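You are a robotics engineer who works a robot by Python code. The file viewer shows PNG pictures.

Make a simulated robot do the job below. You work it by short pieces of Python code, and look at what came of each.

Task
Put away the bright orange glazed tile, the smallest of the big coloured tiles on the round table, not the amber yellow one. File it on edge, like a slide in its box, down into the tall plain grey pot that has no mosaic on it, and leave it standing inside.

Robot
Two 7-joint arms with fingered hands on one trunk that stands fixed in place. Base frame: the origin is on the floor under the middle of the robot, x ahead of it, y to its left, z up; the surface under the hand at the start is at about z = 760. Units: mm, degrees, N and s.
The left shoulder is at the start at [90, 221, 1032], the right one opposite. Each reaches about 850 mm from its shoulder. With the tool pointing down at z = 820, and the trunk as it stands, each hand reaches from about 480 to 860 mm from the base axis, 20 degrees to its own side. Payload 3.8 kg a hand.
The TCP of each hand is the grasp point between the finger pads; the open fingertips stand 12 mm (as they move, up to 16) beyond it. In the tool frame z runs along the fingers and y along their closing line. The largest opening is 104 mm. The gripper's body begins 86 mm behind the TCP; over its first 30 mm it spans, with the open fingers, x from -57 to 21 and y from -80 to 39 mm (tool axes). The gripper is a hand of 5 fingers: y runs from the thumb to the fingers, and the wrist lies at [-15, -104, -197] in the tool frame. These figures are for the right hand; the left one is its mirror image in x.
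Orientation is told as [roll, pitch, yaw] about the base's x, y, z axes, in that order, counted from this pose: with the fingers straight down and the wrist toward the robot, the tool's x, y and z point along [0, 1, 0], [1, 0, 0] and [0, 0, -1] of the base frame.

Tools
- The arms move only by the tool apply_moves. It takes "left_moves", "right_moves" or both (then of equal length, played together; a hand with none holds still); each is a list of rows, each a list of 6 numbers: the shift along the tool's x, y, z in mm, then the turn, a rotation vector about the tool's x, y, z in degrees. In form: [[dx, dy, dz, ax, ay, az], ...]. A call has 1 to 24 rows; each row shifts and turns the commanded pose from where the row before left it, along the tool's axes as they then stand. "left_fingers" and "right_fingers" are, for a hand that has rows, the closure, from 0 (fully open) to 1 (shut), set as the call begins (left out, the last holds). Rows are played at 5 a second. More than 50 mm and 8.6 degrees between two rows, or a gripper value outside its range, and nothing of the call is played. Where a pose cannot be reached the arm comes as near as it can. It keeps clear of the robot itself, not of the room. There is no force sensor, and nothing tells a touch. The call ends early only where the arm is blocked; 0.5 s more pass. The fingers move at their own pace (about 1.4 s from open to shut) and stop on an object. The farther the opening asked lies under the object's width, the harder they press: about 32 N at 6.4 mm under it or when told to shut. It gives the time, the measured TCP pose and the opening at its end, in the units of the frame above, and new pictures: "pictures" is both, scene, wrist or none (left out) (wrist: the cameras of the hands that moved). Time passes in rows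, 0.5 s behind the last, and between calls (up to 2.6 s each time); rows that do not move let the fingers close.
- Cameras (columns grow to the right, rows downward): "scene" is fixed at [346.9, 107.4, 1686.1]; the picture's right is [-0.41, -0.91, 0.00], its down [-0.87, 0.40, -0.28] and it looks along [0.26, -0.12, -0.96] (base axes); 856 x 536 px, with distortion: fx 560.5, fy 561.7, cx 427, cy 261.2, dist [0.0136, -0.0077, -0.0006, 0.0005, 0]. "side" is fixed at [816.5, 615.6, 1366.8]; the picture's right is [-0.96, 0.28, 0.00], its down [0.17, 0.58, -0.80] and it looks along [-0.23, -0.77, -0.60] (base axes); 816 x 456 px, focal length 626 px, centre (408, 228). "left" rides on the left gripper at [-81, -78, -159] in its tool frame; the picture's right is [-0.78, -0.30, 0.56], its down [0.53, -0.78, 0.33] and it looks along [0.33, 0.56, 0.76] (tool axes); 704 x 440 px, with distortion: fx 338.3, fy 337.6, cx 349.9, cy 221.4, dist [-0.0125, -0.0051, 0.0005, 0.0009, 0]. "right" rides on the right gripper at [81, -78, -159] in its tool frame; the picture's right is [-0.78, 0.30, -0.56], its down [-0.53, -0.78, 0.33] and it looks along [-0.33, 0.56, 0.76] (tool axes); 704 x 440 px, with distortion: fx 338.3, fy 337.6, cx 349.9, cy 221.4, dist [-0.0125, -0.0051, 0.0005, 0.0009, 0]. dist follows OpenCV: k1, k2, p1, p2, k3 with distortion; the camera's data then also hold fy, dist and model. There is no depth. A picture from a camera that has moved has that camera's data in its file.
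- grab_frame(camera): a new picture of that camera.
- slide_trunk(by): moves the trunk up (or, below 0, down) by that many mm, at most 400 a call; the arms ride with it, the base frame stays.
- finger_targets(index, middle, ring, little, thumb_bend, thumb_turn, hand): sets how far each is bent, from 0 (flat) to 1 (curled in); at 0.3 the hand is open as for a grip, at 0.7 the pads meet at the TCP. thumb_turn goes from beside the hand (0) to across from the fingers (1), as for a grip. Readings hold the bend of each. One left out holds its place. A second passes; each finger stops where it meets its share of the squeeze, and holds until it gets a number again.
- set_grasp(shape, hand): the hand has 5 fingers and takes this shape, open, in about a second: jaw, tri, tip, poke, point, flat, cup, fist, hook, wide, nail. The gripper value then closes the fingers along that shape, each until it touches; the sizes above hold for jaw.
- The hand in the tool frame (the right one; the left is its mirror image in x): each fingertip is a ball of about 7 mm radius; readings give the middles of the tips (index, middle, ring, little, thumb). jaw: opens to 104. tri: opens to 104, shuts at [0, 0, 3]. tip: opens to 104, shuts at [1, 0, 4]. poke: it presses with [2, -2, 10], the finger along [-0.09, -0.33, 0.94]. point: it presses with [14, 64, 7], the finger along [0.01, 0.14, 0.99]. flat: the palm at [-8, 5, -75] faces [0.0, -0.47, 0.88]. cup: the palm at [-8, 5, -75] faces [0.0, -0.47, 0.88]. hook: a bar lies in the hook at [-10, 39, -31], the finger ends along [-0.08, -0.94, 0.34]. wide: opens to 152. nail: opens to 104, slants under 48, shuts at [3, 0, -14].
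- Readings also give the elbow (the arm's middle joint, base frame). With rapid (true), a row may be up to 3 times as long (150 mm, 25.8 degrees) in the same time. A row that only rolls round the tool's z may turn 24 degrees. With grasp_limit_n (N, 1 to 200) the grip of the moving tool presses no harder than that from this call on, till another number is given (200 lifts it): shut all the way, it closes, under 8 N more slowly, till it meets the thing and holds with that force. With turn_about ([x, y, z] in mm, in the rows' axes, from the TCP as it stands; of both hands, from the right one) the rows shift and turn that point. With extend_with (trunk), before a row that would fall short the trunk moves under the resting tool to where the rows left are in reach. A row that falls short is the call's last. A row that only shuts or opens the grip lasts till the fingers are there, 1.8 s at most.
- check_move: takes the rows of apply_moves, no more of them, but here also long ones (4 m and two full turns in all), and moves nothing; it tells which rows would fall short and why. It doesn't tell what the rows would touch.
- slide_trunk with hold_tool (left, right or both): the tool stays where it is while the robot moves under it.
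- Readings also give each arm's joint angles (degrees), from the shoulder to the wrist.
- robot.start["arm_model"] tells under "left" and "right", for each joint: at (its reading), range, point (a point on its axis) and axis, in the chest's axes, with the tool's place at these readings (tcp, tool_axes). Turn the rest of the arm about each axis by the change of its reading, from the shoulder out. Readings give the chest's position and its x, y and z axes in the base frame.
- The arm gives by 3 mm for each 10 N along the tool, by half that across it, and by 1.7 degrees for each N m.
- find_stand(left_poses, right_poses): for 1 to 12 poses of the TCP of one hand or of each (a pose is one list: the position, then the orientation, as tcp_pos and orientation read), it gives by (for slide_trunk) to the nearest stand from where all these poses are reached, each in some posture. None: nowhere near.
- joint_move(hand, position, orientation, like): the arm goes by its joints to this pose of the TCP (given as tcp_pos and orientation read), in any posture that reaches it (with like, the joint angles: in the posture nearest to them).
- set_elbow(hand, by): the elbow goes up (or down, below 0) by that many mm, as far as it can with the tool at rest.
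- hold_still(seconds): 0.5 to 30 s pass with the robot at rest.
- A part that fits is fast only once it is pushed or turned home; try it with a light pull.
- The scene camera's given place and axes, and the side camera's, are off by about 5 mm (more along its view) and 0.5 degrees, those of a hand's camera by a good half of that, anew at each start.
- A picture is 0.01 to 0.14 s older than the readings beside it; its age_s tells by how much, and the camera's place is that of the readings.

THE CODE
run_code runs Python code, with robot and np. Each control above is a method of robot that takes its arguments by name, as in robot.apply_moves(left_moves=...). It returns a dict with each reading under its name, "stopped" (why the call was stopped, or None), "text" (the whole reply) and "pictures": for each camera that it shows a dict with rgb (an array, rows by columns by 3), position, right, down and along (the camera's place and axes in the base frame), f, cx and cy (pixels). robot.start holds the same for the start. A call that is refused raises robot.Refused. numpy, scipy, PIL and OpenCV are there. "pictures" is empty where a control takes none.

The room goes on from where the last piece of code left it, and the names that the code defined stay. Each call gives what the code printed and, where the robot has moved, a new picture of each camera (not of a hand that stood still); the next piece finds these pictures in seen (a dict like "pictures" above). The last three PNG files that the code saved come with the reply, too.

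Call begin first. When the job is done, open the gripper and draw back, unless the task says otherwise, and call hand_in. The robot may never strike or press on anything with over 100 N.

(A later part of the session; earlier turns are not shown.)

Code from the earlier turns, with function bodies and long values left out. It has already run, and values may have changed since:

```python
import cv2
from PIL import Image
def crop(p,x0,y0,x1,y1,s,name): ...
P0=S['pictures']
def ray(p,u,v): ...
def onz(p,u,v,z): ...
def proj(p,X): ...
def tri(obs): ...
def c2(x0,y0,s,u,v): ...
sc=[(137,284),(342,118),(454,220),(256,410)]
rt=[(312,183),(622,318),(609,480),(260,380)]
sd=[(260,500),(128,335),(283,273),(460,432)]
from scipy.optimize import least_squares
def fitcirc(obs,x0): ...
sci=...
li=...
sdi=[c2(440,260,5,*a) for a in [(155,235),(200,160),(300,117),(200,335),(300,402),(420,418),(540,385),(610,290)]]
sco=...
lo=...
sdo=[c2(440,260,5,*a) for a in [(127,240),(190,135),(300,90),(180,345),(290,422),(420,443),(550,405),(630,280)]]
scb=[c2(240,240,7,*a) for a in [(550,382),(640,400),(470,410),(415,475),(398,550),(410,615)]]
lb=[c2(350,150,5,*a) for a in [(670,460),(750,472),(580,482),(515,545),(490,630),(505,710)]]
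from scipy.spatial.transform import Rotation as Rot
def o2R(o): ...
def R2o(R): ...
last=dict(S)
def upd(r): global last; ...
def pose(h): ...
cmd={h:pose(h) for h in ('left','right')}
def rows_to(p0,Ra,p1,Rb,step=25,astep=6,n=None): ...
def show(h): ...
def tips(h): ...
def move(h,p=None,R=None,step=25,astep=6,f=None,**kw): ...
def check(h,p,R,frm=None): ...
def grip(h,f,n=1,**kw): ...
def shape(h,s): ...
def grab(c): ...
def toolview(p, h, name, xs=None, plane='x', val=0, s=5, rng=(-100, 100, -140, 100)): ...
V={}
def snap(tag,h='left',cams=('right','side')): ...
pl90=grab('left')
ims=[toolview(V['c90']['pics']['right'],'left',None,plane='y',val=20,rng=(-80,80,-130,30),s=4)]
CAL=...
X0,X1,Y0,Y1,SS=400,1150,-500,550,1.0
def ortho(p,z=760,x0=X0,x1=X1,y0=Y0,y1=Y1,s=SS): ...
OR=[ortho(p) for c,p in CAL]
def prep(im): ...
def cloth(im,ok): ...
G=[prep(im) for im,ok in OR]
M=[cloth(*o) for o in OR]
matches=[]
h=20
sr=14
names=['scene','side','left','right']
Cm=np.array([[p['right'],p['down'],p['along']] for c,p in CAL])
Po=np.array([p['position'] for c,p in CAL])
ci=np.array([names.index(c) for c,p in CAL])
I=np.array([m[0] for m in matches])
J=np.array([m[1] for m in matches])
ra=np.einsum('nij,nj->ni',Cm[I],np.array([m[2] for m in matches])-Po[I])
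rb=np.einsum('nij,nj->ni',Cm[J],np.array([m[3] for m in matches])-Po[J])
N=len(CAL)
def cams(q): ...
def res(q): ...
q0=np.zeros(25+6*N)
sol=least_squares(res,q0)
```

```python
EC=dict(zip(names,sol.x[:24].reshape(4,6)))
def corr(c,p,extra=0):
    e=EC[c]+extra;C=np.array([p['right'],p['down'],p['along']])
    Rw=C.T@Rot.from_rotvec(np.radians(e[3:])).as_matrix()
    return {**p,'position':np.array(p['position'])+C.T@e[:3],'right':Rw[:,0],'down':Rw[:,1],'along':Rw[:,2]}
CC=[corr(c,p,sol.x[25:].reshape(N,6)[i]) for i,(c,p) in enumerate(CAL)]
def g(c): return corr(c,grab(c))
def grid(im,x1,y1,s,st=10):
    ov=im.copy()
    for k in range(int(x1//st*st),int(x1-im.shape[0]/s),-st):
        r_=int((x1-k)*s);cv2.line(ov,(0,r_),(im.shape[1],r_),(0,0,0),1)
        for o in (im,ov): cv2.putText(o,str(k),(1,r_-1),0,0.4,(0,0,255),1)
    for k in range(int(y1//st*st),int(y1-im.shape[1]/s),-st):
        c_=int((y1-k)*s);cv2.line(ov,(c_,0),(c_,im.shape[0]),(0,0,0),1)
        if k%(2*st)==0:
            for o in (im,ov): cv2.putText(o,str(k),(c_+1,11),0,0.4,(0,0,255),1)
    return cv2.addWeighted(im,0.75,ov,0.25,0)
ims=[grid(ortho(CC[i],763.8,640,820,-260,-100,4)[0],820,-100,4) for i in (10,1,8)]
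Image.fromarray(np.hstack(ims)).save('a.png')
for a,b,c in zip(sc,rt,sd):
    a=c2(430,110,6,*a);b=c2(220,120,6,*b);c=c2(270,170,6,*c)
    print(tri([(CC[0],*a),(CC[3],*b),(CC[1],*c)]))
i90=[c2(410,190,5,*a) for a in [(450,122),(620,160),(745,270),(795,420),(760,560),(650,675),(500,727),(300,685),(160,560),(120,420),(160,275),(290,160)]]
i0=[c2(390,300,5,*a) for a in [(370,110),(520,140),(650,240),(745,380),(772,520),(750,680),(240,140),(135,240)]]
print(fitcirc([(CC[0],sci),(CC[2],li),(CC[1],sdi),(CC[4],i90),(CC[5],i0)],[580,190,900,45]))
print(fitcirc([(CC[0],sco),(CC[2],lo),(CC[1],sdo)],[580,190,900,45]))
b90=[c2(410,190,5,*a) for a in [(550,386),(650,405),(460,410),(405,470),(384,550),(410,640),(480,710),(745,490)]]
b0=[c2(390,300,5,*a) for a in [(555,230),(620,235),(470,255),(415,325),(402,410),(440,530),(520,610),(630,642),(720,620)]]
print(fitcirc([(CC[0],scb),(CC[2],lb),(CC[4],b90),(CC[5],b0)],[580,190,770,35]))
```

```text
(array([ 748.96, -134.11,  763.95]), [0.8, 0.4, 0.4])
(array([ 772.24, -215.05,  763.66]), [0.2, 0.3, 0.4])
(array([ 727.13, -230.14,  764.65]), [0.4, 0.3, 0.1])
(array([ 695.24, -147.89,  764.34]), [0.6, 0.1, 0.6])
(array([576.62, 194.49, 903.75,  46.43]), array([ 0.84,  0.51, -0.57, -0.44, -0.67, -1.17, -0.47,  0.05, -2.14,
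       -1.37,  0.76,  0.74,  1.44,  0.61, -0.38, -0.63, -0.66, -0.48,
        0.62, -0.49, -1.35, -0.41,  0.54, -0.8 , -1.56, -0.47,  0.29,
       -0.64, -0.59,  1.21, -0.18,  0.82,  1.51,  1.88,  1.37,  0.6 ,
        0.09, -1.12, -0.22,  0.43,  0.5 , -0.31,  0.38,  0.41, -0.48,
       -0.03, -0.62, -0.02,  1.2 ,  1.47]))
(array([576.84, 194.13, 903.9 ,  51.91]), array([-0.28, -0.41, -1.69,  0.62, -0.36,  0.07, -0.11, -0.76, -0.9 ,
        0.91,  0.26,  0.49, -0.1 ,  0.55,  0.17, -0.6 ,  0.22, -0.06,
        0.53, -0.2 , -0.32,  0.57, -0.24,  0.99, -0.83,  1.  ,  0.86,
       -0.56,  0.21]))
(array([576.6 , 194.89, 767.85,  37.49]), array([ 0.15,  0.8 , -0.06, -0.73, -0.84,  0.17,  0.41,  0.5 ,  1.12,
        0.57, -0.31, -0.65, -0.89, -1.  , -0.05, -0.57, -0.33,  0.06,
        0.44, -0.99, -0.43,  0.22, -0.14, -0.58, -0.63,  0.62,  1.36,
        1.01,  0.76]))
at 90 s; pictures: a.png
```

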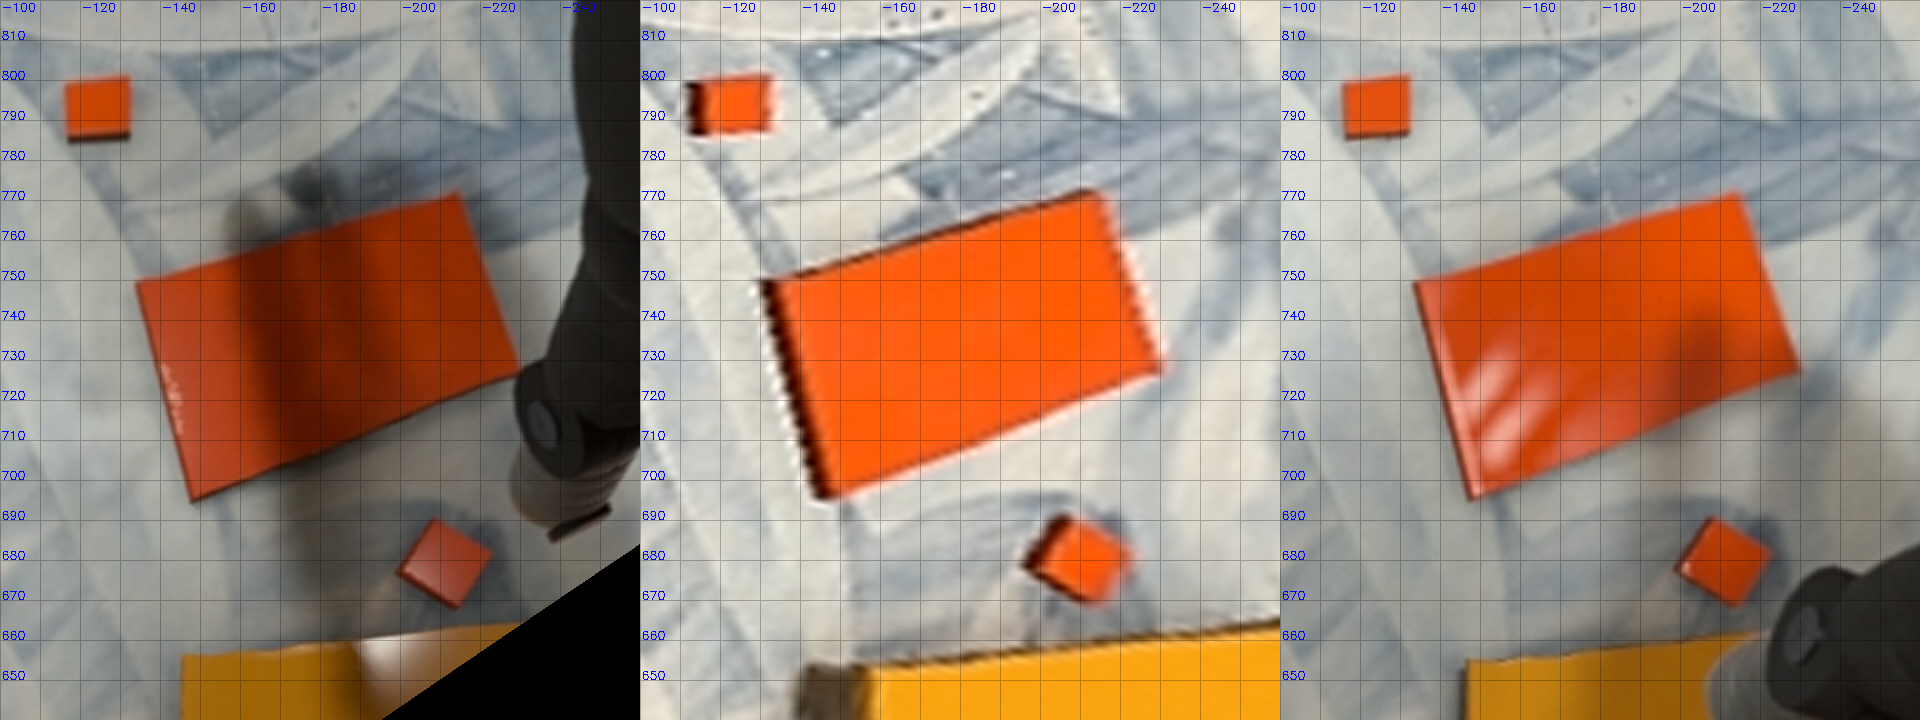

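```python
POT=np.array([576.7,194.5]);TILE=np.array([[749.3,-134,763.8],[772,-214.5,763.8],[727,-230,763.8],[695.2,-147.9,763.8]])
shape('right','nail')
ims=[];ims2=[]
for f in (0.3,0.4,0.5,0.55,0.62):
    grip('right',f); r=upd(robot.hold_still(seconds=0.5)); print(f,end=' ');tips('right')
    ims.append(toolview(g('side'),'right',None,rng=(-65,65,-90,30),s=3))
    ims2.append(cv2.resize(grab('right')['rgb'][150:440,250:510],(390,435)))
Image.fromarray(np.vstack([np.hstack(ims),np.hstack(ims2)])).save('a.png')
```

```text
right nail bend [0.31, 0.9, 0.93, 0.92, 0.33, 0.97] tips [[0.3, 58.1, 1.9], [-8.9, -4.2, -43.5], [-25.3, -7.6, -51.5], [-35.8, -9.1, -54.7], [-0.1, -58.6, 2.2]] w 97.6
right nail bend [0.46, 0.93, 0.95, 0.96, 0.43, 1.0] tips [[-0.2, 38.1, 4.2], [-7.9, -4.0, -47.9], [-25.0, -7.1, -55.8], [-36.0, -7.7, -62.2], [-0.6, -39.6, 3.9]] w 71.9
0.3 right nail bend [0.42, 0.93, 0.95, 0.96, 0.42, 1.0] tips [[0.2, 43.9, 3.5], [-9.7, -4.2, -46.6], [-25.5, -7.0, -54.8], [-37.3, -7.1, -63.0], [0.4, -44.8, 3.4]] w 71.8
right nail bend [0.49, 0.93, 0.95, 0.96, 0.38, 1.0] tips [[-0.1, 38.3, -2.3], [-7.7, -3.7, -46.9], [-25.5, -7.0, -54.8], [-35.5, -8.2, -61.6], [-1.1, -37.1, -4.3]] w 62.4
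0.4 right nail bend [0.49, 0.93, 0.95, 0.96, 0.39, 1.0] tips [[-0.1, 38.3, -2.3], [-7.7, -3.7, -46.9], [-25.5, -7.0, -54.8], [-35.5, -8.2, -61.6], [0.1, -39.7, -4.0]] w 62.8
right nail bend [0.56, 0.93, 0.95, 0.96, 0.38, 1.0] tips [[0.1, 32.9, -9.4], [-8.9, -3.9, -46.8], [-25.5, -7.0, -54.8], [-35.7, -7.8, -61.7], [0.0, -33.4, -11.2]] w 53.0
0.5 right nail bend [0.56, 0.93, 0.95, 0.96, 0.38, 1.0] tips [[0.1, 32.9, -9.4], [-8.9, -3.9, -46.8], [-25.5, -7.0, -54.8], [-35.7, -7.8, -61.7], [1.4, -33.6, -12.0]] w 53.0
right nail bend [0.62, 0.93, 0.95, 0.96, 0.4, 1.0] tips [[0.9, 30.0, -13.3], [-8.9, -3.9, -46.8], [-25.5, -7.0, -54.8], [-35.7, -7.8, -61.7], [0.7, -29.4, -15.8]] w 44.9
0.55 right nail bend [0.61, 0.93, 0.95, 0.96, 0.39, 1.0] tips [[0.9, 30.3, -13.8], [-8.9, -3.9, -46.8], [-25.5, -7.0, -54.8], [-35.4, -8.4, -60.7], [0.9, -30.5, -13.7]] w 46.6
right nail bend [0.65, 0.93, 0.95, 0.96, 0.44, 1.0] tips [[1.3, 26.0, -14.4], [-8.9, -3.9, -46.8], [-25.5, -7.0, -54.8], [-37.0, -7.2, -61.8], [1.6, -26.9, -15.1]] w 38.3
0.62 right nail bend [0.64, 0.93, 0.95, 0.96, 0.43, 1.0] tips [[-0.1, 26.2, -14.5], [-8.9, -3.9, -46.8], [-25.5, -7.0, -54.8], [-35.9, -8.1, -61.9], [1.6, -27.7, -14.8]] w 40.1
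at 99 s; pictures: scene, right, side, a.png
```

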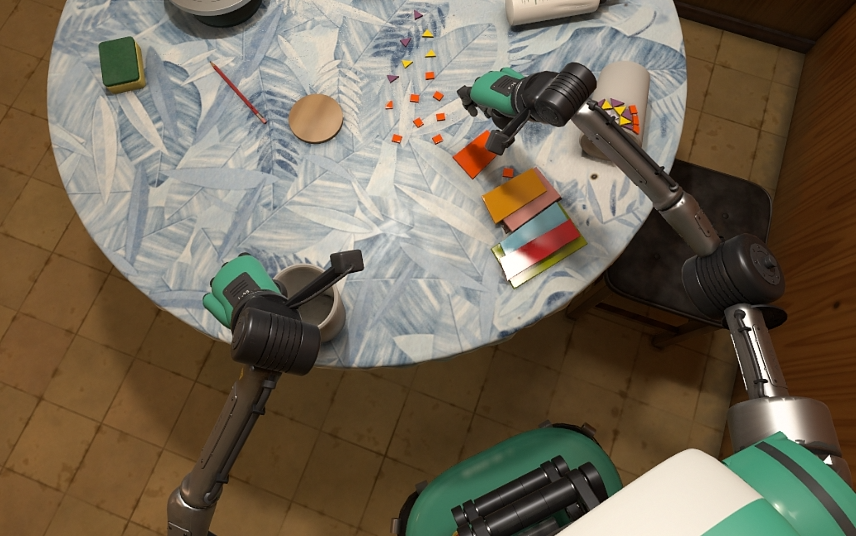

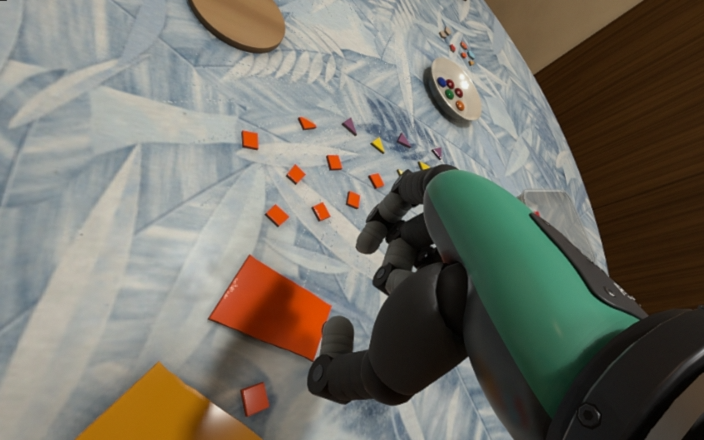

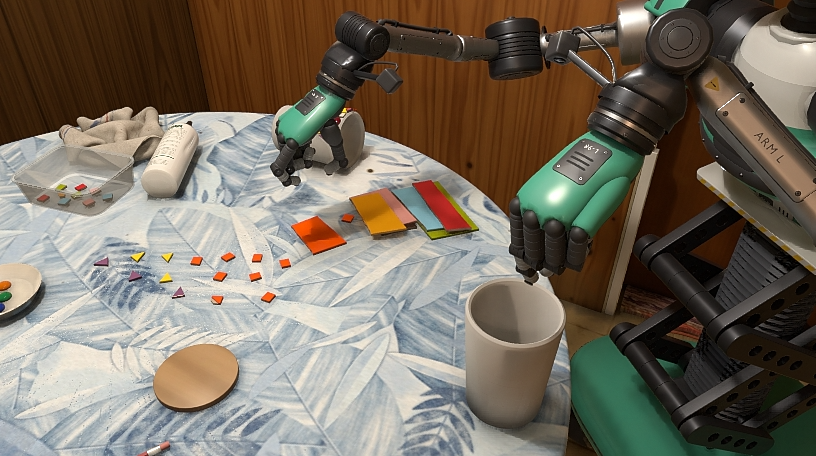

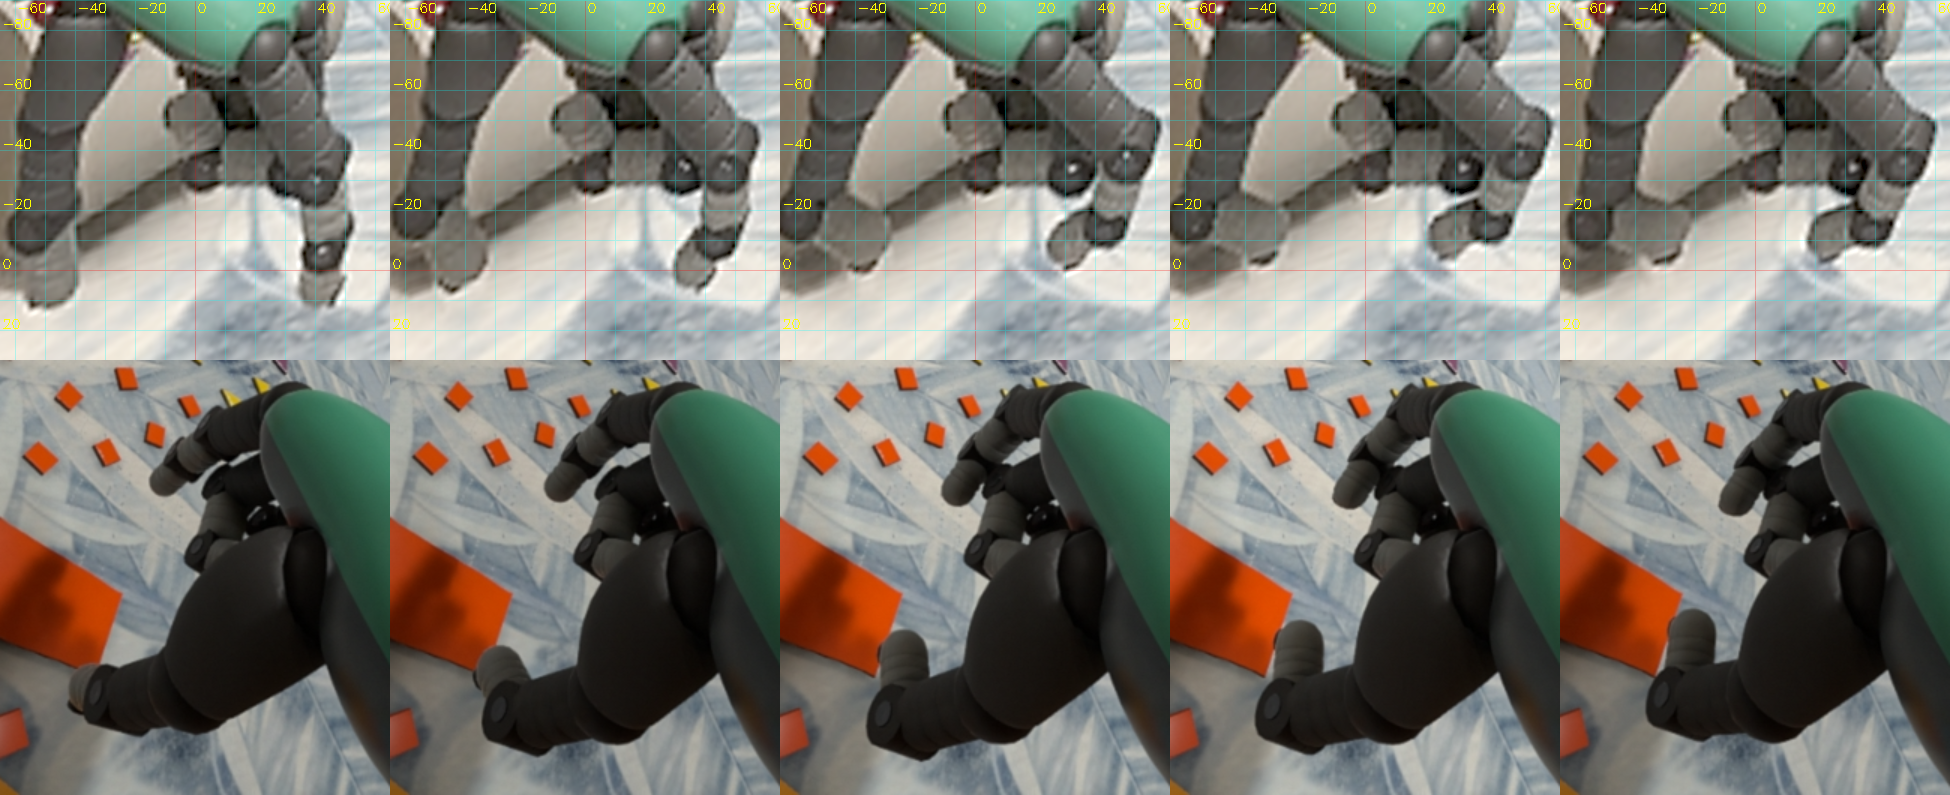

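```python
def outline(p,s=4):
    im,ok=ortho(p,763.8,680,790,-245,-120,s)
    f=im.astype(float); m=((f[...,0]-f[...,2])/(f[...,0]+1)>0.5).astype(np.uint8)
    cs,_=cv2.findContours(m,cv2.RETR_EXTERNAL,cv2.CHAIN_APPROX_NONE);c=max(cs,key=cv2.contourArea)
    ap=cv2.approxPolyDP(c,3,True)[:,0]; Mo=cv2.moments(c)
    return np.c_[790-ap[:,1]/s,-120-ap[:,0]/s],np.array([790-Mo['m01']/Mo['m00']/s,-120-Mo['m10']/Mo['m00']/s]),np.c_[790-c[:,0,1]/s,-120-c[:,0,0]/s]
ey=np.array([np.cos(np.radians(18.5)),np.sin(np.radians(18.5))]);ex=np.array([-ey[1],ey[0]])
for i in (0,1,3,8,10):
    ap,cen,c=outline(CC[i]); a=(c-[735.5,-180.5])@ex;b=(c-[735.5,-180.5])@ey
    print(i,cen,[(k,round(b[(abs(a-k)<2)&(b>0)].mean(),1),round(b[(abs(a-k)<2)&(b<0)].mean(),1)) for k in (-30,-10,0,10,30)])
def servo(h,p,R,it=3,tol=0.6,**kw):
    p=np.array(p,float)
    for k in range(it):
        t,Rm=pose(h); e=p-t; dR=R@Rm.T
        if np.linalg.norm(e)<tol and np.degrees(Rot.from_matrix(dR).magnitude())<0.35: break
        move(h,cmd[h][0]+e,dR@cmd[h][1],**kw)
grip('right',0.4);grip('right',0.47)
Rp=o2R([0,0,18.5])
move('right',[735.5,-180.5,800],Rp,step=15)
servo('right',[735.5,-180.5,776],Rp,step=8)
tips('right')
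pr=g('right');crop(pr,220,170,460,440,4,'a.png')
ps=g('side');crop(ps,260,160,400,280,7,'b.png')
```

```text
0 [ 735.04 -180.27] [(-30, np.float64(24.9), np.float64(-24.6)), (-10, np.float64(25.9), np.float64(-26.0)), (0, np.float64(26.6), np.float64(-26.8)), (10, np.float64(26.6), np.float64(-27.3)), (30, np.float64(27.2), np.float64(-28.0))]
1 [ 735.4  -178.87] [(-30, np.float64(25.5), np.float64(-23.8)), (-10, np.float64(26.8), np.float64(-25.1)), (0, np.float64(27.2), np.float64(-25.9)), (10, np.float64(27.2), np.float64(-26.5)), (30, np.float64(28.1), np.float64(-27.3))]
3 [ 734.92 -180.65] [(-30, np.float64(25.0), np.float64(-25.0)), (-10, np.float64(26.0), np.float64(-26.5)), (0, np.float64(26.5), np.float64(-27.2)), (10, np.float64(26.6), np.float64(-27.7)), (30, np.float64(27.4), np.float64(-28.5))]
8 [ 735.39 -180.23] [(-30, np.float64(24.6), np.float64(-23.7)), (-10, np.float64(25.5), np.float64(-25.1)), (0, np.float64(26.1), np.float64(-25.9)), (10, np.float64(26.3), np.float64(-26.3)), (30, np.float64(27.1), np.float64(-27.2))]
10 [ 735.16 -180.63] [(-30, np.float64(24.8), np.float64(-24.3)), (-10, np.float64(25.9), np.float64(-25.7)), (0, np.float64(26.4), np.float64(-26.7)), (10, np.float64(26.6), np.float64(-27.5)), (30, np.float64(27.1), np.float64(-27.8))]
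right nail bend [0.49, 0.93, 0.95, 0.96, 0.38, 1.0] tips [[0.3, 38.0, -2.8], [-8.9, -3.9, -46.8], [-25.5, -7.0, -54.8], [-35.9, -8.1, -61.9], [0.3, -39.2, -4.1]] w 61.8
right nail bend [0.57, 0.93, 0.95, 0.96, 0.38, 1.0] tips [[0.7, 31.6, -8.3], [-8.9, -3.0, -48.3], [-25.3, -6.4, -56.2], [-36.8, -7.8, -61.8], [-0.5, -32.5, -9.0]] w 55.7
right pos [736.0, -182.2, 800.9] ori [0.1, 0.2, 18.3] w 54.7 q [82.7, 30.2, -52.9, 66.1, 55.9, -66.0, 8.2] elbow [338.4, -347.7, 942.0]
right pos [734.8, -178.9, 775.9] ori [-0.2, 0.0, 18.3] w 54.7 q [80.2, 30.0, -53.3, 66.0, 54.4, -63.2, 8.4] elbow [335.8, -347.4, 929.5]
right pos [734.1, -182.3, 777.3] ori [-0.2, -0.2, 18.8] w 54.7 q [80.3, 30.0, -53.1, 65.6, 55.0, -63.2, 7.5] elbow [334.9, -348.2, 931.3]
right pos [737.2, -180.5, 773.3] ori [0.2, 0.3, 18.3] w 54.7 q [80.5, 29.4, -53.2, 64.7, 54.9, -63.4, 7.8] elbow [336.5, -342.9, 932.6]
right nail bend [0.54, 0.93, 0.95, 0.96, 0.38, 1.0] tips [[0.1, 35.0, -8.8], [-9.1, -3.7, -47.1], [-25.4, -7.5, -54.8], [-35.3, -7.9, -60.9], [0.5, -34.7, -9.8]] w 54.7
at 104 s; pictures: scene, right, side, a.png, b.png
```

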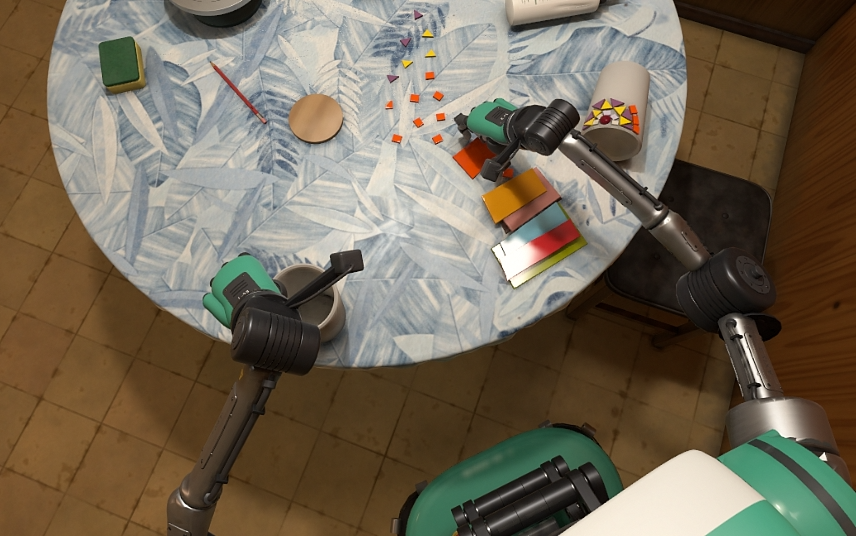

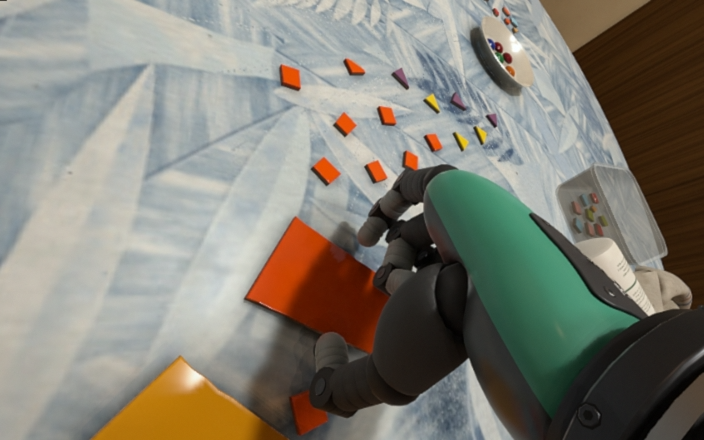

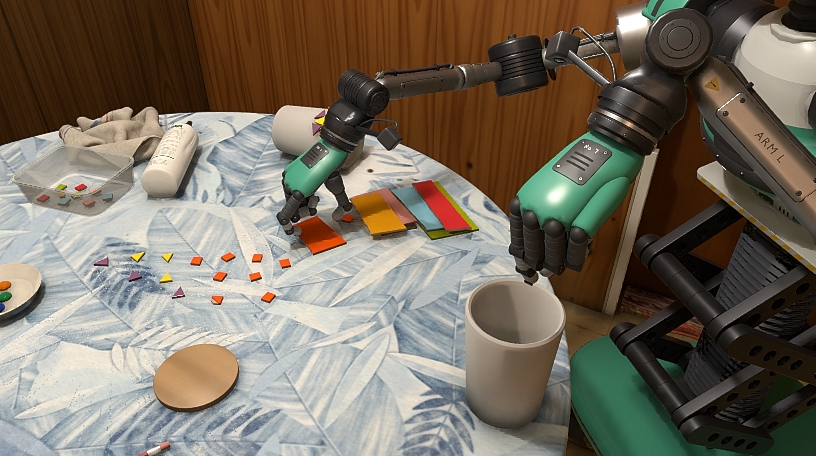

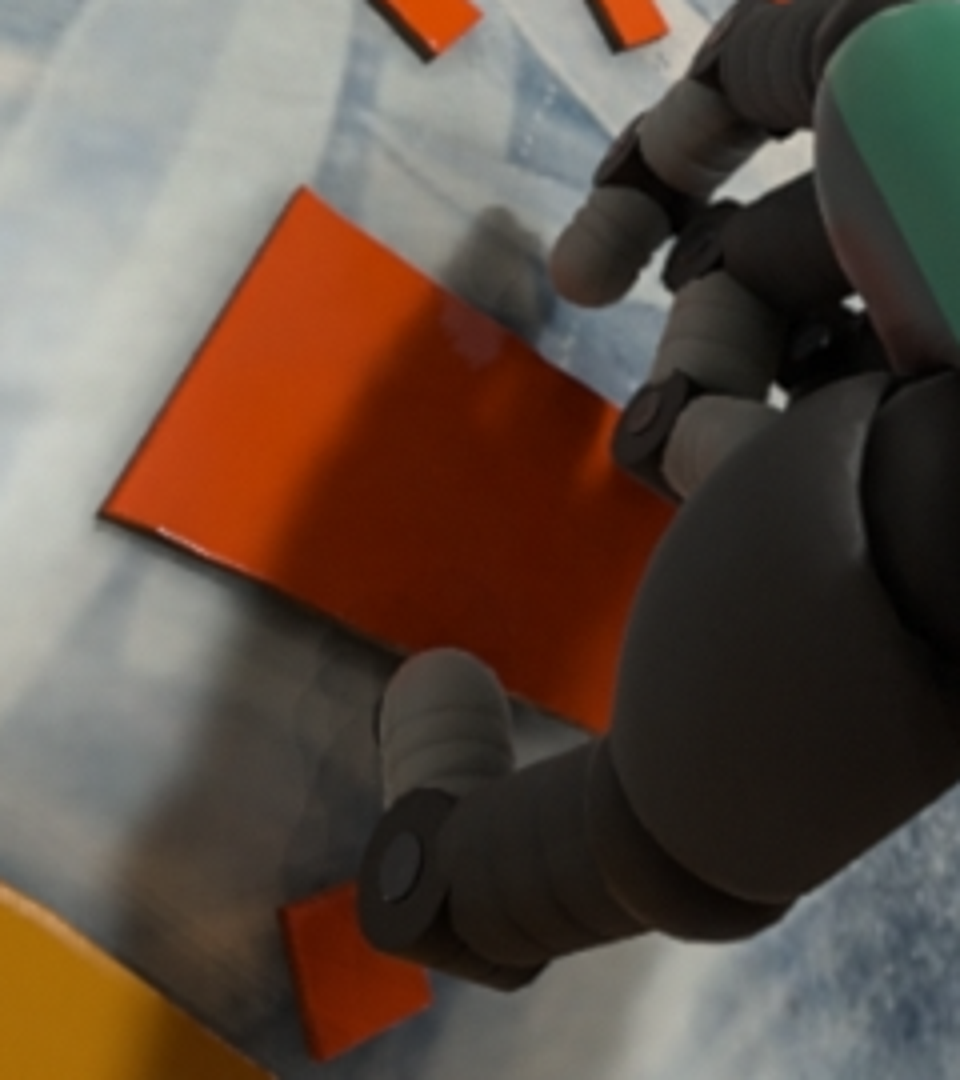

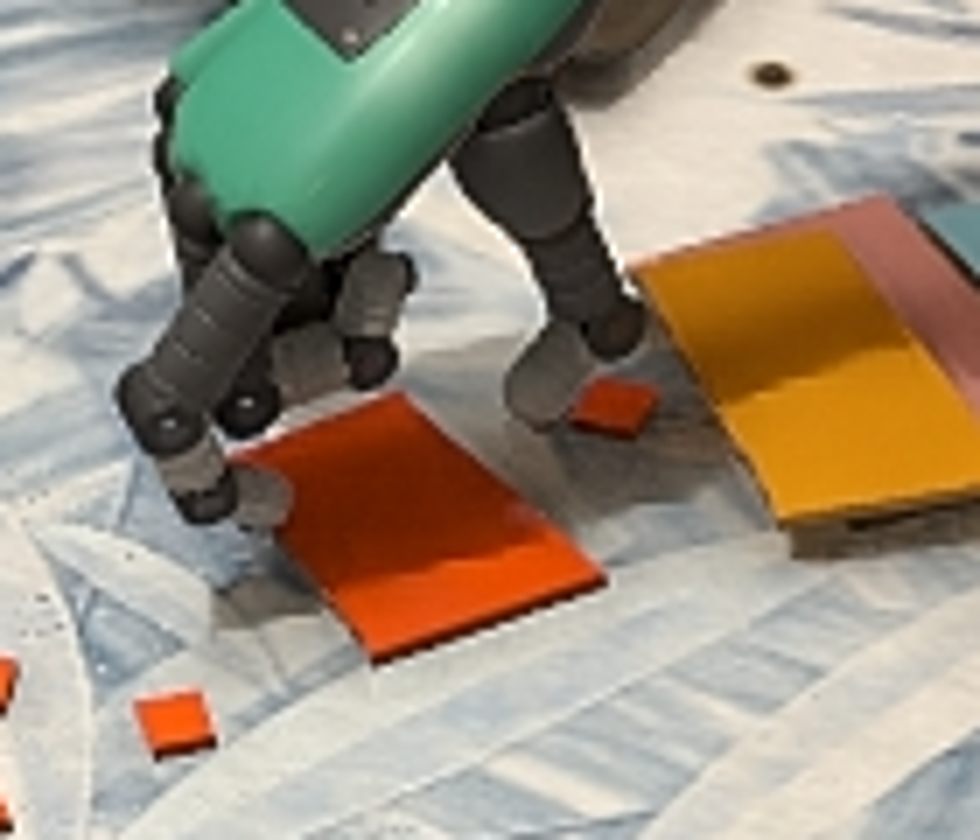

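```python
def rest(h=None,s=0.7):
    r=upd(robot.hold_still(seconds=s))
    if h: show(h)
    return r
rest('right'); print(cmd['right'][0],R2o(cmd['right'][1]))
move('right',[735.3,-180.5,768],Rp,step=4); rest('right'); print(cmd['right'][0])
```

```text
right pos [737.3, -180.4, 773.5] ori [0.2, 0.3, 18.3] w 54.7 q [80.5, 29.4, -53.2, 64.7, 54.9, -63.4, 7.8] elbow [336.5, -342.9, 932.6]
[ 737.1 -178.6  773.9] [ 0.3 -0.  18.6]
right pos [736.0, -181.3, 770.0] ori [0.2, 0.3, 18.3] w 54.7 q [79.8, 29.7, -53.1, 65.0, 54.8, -62.8, 7.7] elbow [337.7, -347.5, 930.6]
right pos [735.9, -181.1, 769.8] ori [0.2, 0.3, 18.3] w 54.7 q [79.8, 29.7, -53.2, 65.0, 54.8, -62.8, 7.7] elbow [333.4, -347.2, 929.4]
[ 735.3 -180.5  768. ]
at 107 s; pictures: scene, right, side
```

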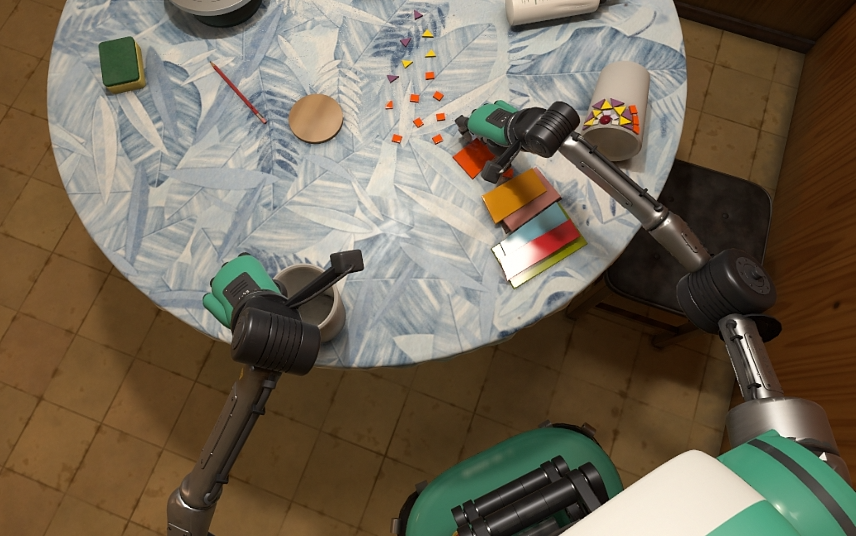

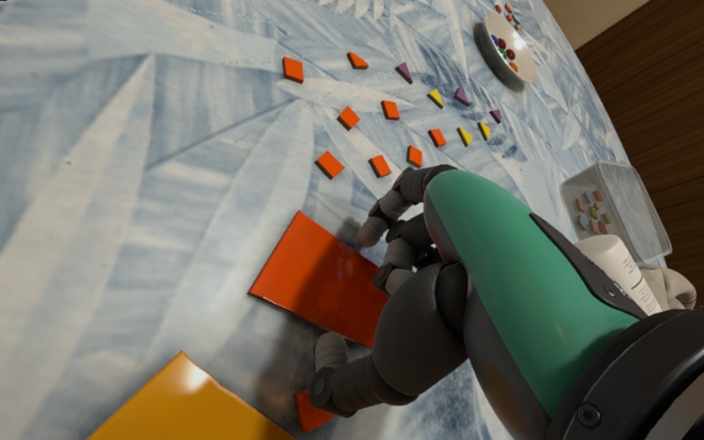

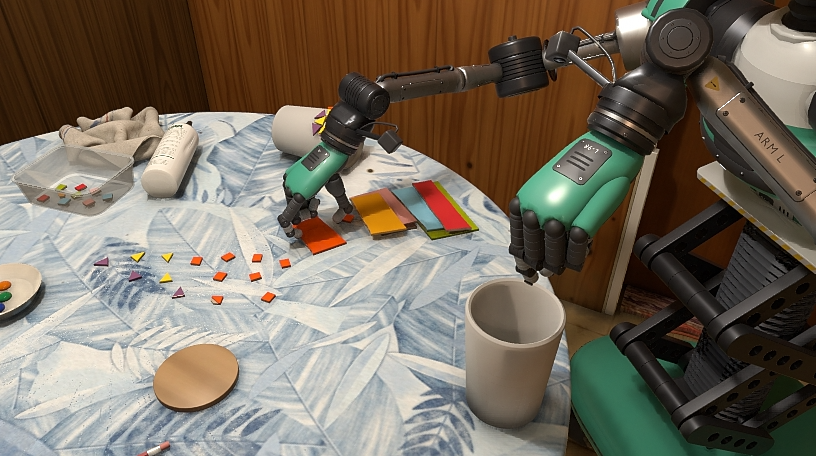

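```python
for z in (764,761,759,757,755.5):
    move('right',[735.1,-180.4,z],Rp,step=3); print('cmd',z,last['right_fingertips'][0],last['right_fingertips'][4])
pr=g('right');crop(pr,220,170,460,440,4,'a.png')
ps=g('side');crop(ps,260,160,400,280,7,'b.png')
```

```text
right pos [734.8, -182.0, 765.3] ori [0.1, 0.3, 18.3] w 54.7 q [79.5, 29.6, -53.2, 64.9, 54.6, -62.4, 7.8] elbow [334.0, -343.7, 928.3]
cmd 764 [0.1, 35.0, -8.8] [0.5, -34.7, -9.8]
right pos [735.2, -181.8, 762.2] ori [0.1, 0.3, 18.3] w 54.7 q [79.1, 29.7, -53.2, 65.0, 54.5, -62.1, 7.8] elbow [333.4, -341.0, 928.0]
cmd 761 [0.1, 35.0, -8.8] [0.5, -34.7, -9.8]
right pos [734.3, -182.1, 760.4] ori [0.2, 0.3, 18.3] w 54.6 q [79.0, 29.7, -53.2, 64.8, 54.5, -61.9, 7.7] elbow [333.4, -341.0, 928.0]
cmd 759 [0.1, 35.0, -8.8] [0.5, -34.7, -9.8]
right pos [735.1, -182.5, 760.3] ori [0.0, 0.1, 18.2] w 55.1 q [78.9, 29.6, -53.2, 64.8, 54.3, -61.6, 7.7] elbow [335.2, -344.2, 925.8]
cmd 757 [0.7, 35.3, -7.4] [0.5, -34.7, -9.8]
right pos [735.3, -182.8, 759.9] ori [0.1, 0.1, 18.2] w 54.9 q [78.9, 29.5, -53.2, 64.6, 54.3, -61.5, 7.6] elbow [336.8, -345.6, 922.3]
cmd 755.5 [0.3, 35.0, -9.1] [0.5, -34.7, -9.8]
at 110 s; pictures: scene, right, side, a.png, b.png
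```

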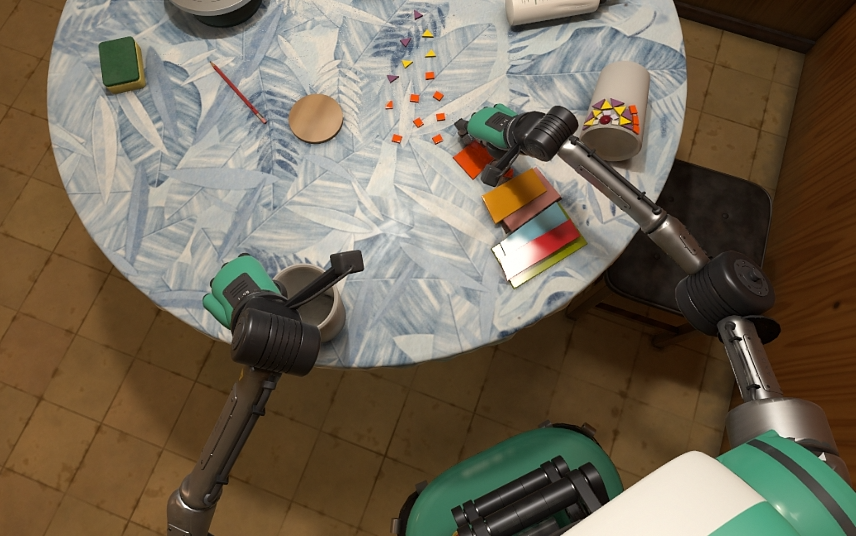

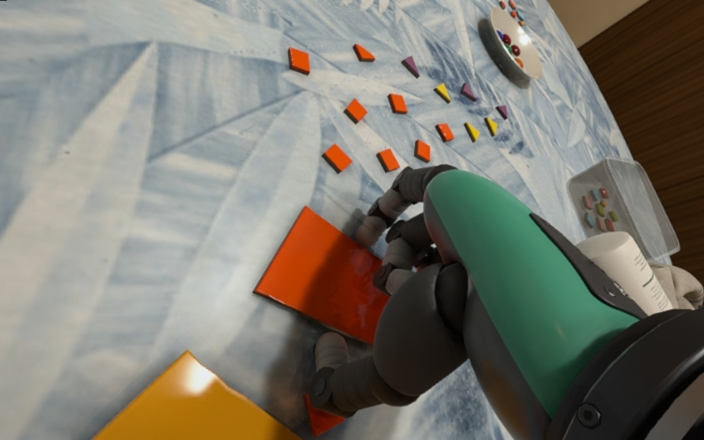

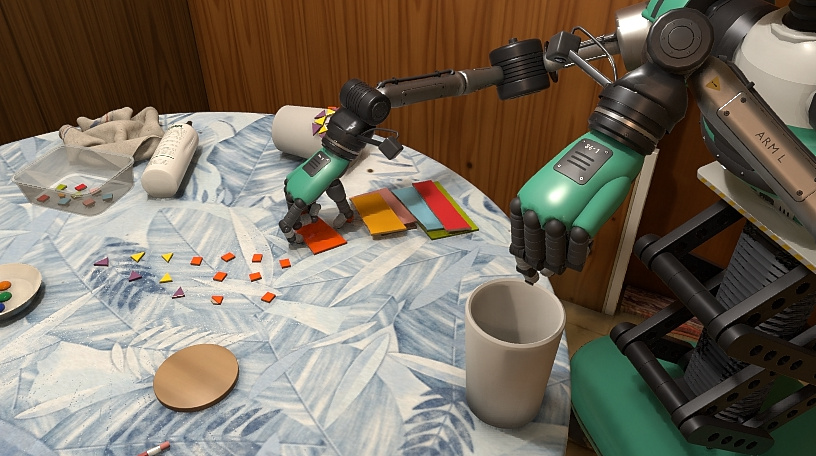

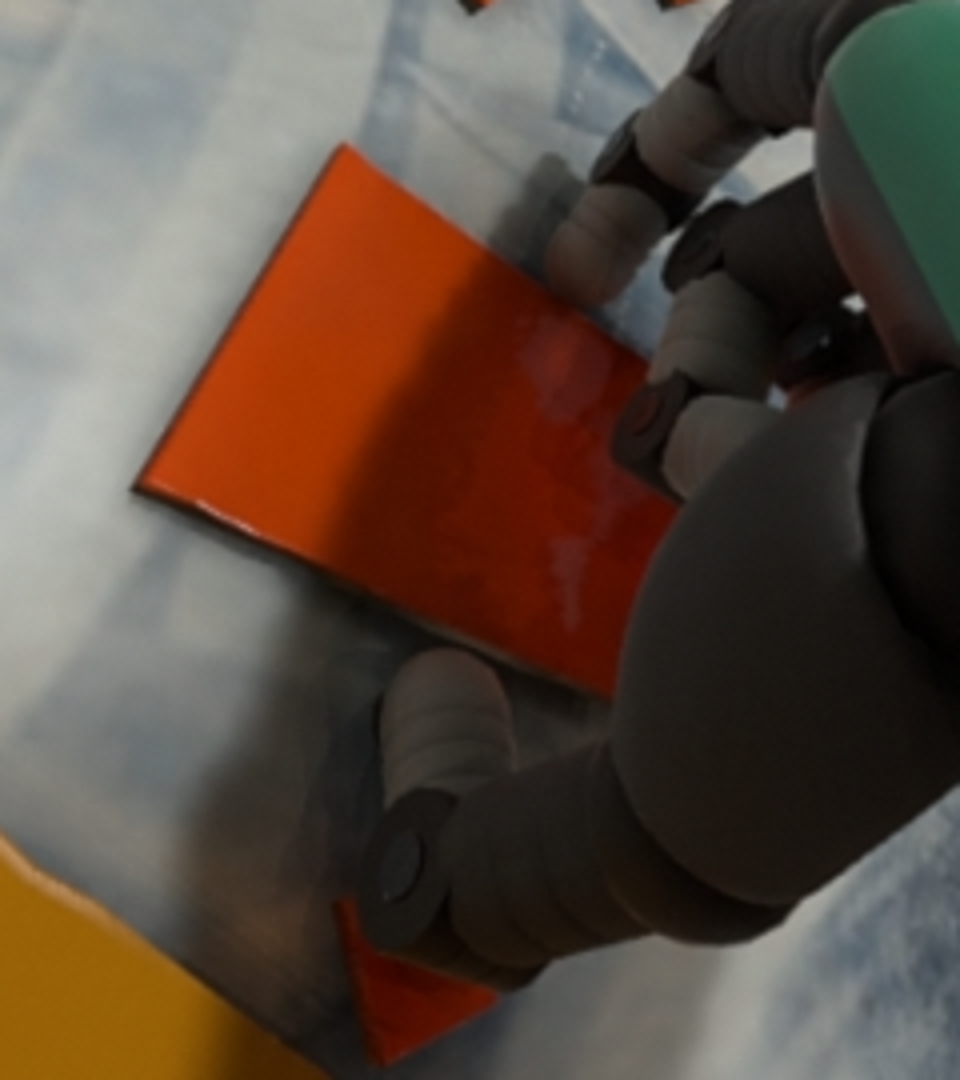

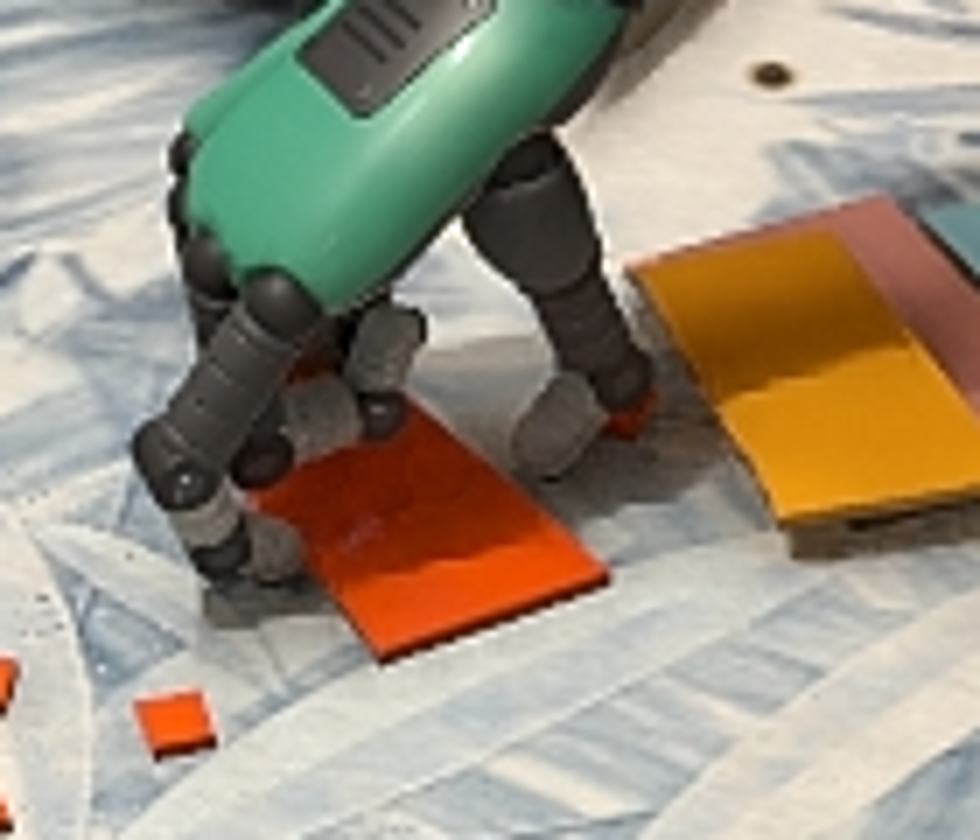

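```python
grip('right',1.0,grasp_limit_n=5); show('right')
rest('right',1.0); tips('right')
pr=g('right');crop(pr,220,170,460,440,4,'a.png')
ps=g('side');crop(ps,260,160,400,280,7,'b.png')
```

```text
right nail bend [0.59, 0.93, 0.95, 0.96, 0.39, 1.0] tips [[1.8, 30.5, -11.8], [-9.2, -2.6, -47.8], [-25.3, -7.1, -55.3], [-35.6, -7.7, -62.2], [1.2, -31.0, -13.4]] w 50.0
right pos [735.3, -182.2, 757.9] ori [0.2, 0.2, 18.3] w 50.0 q [78.8, 29.5, -53.3, 64.5, 54.3, -61.5, 7.6] elbow [336.8, -345.6, 922.3]
right pos [735.4, -182.6, 757.4] ori [0.2, 0.3, 18.3] w 44.4 q [78.8, 29.5, -53.3, 64.4, 54.4, -61.5, 7.5] elbow [336.8, -345.6, 922.3]
right nail bend [0.61, 0.99, 1.0, 1.0, 0.4, 1.0] tips [[1.5, 30.4, -13.7], [-8.8, -3.0, -56.5], [-24.5, -7.4, -63.2], [-35.9, -7.5, -68.2], [1.2, -31.0, -13.4]] w 44.4
at 112 s; pictures: scene, right, side, a.png, b.png
```

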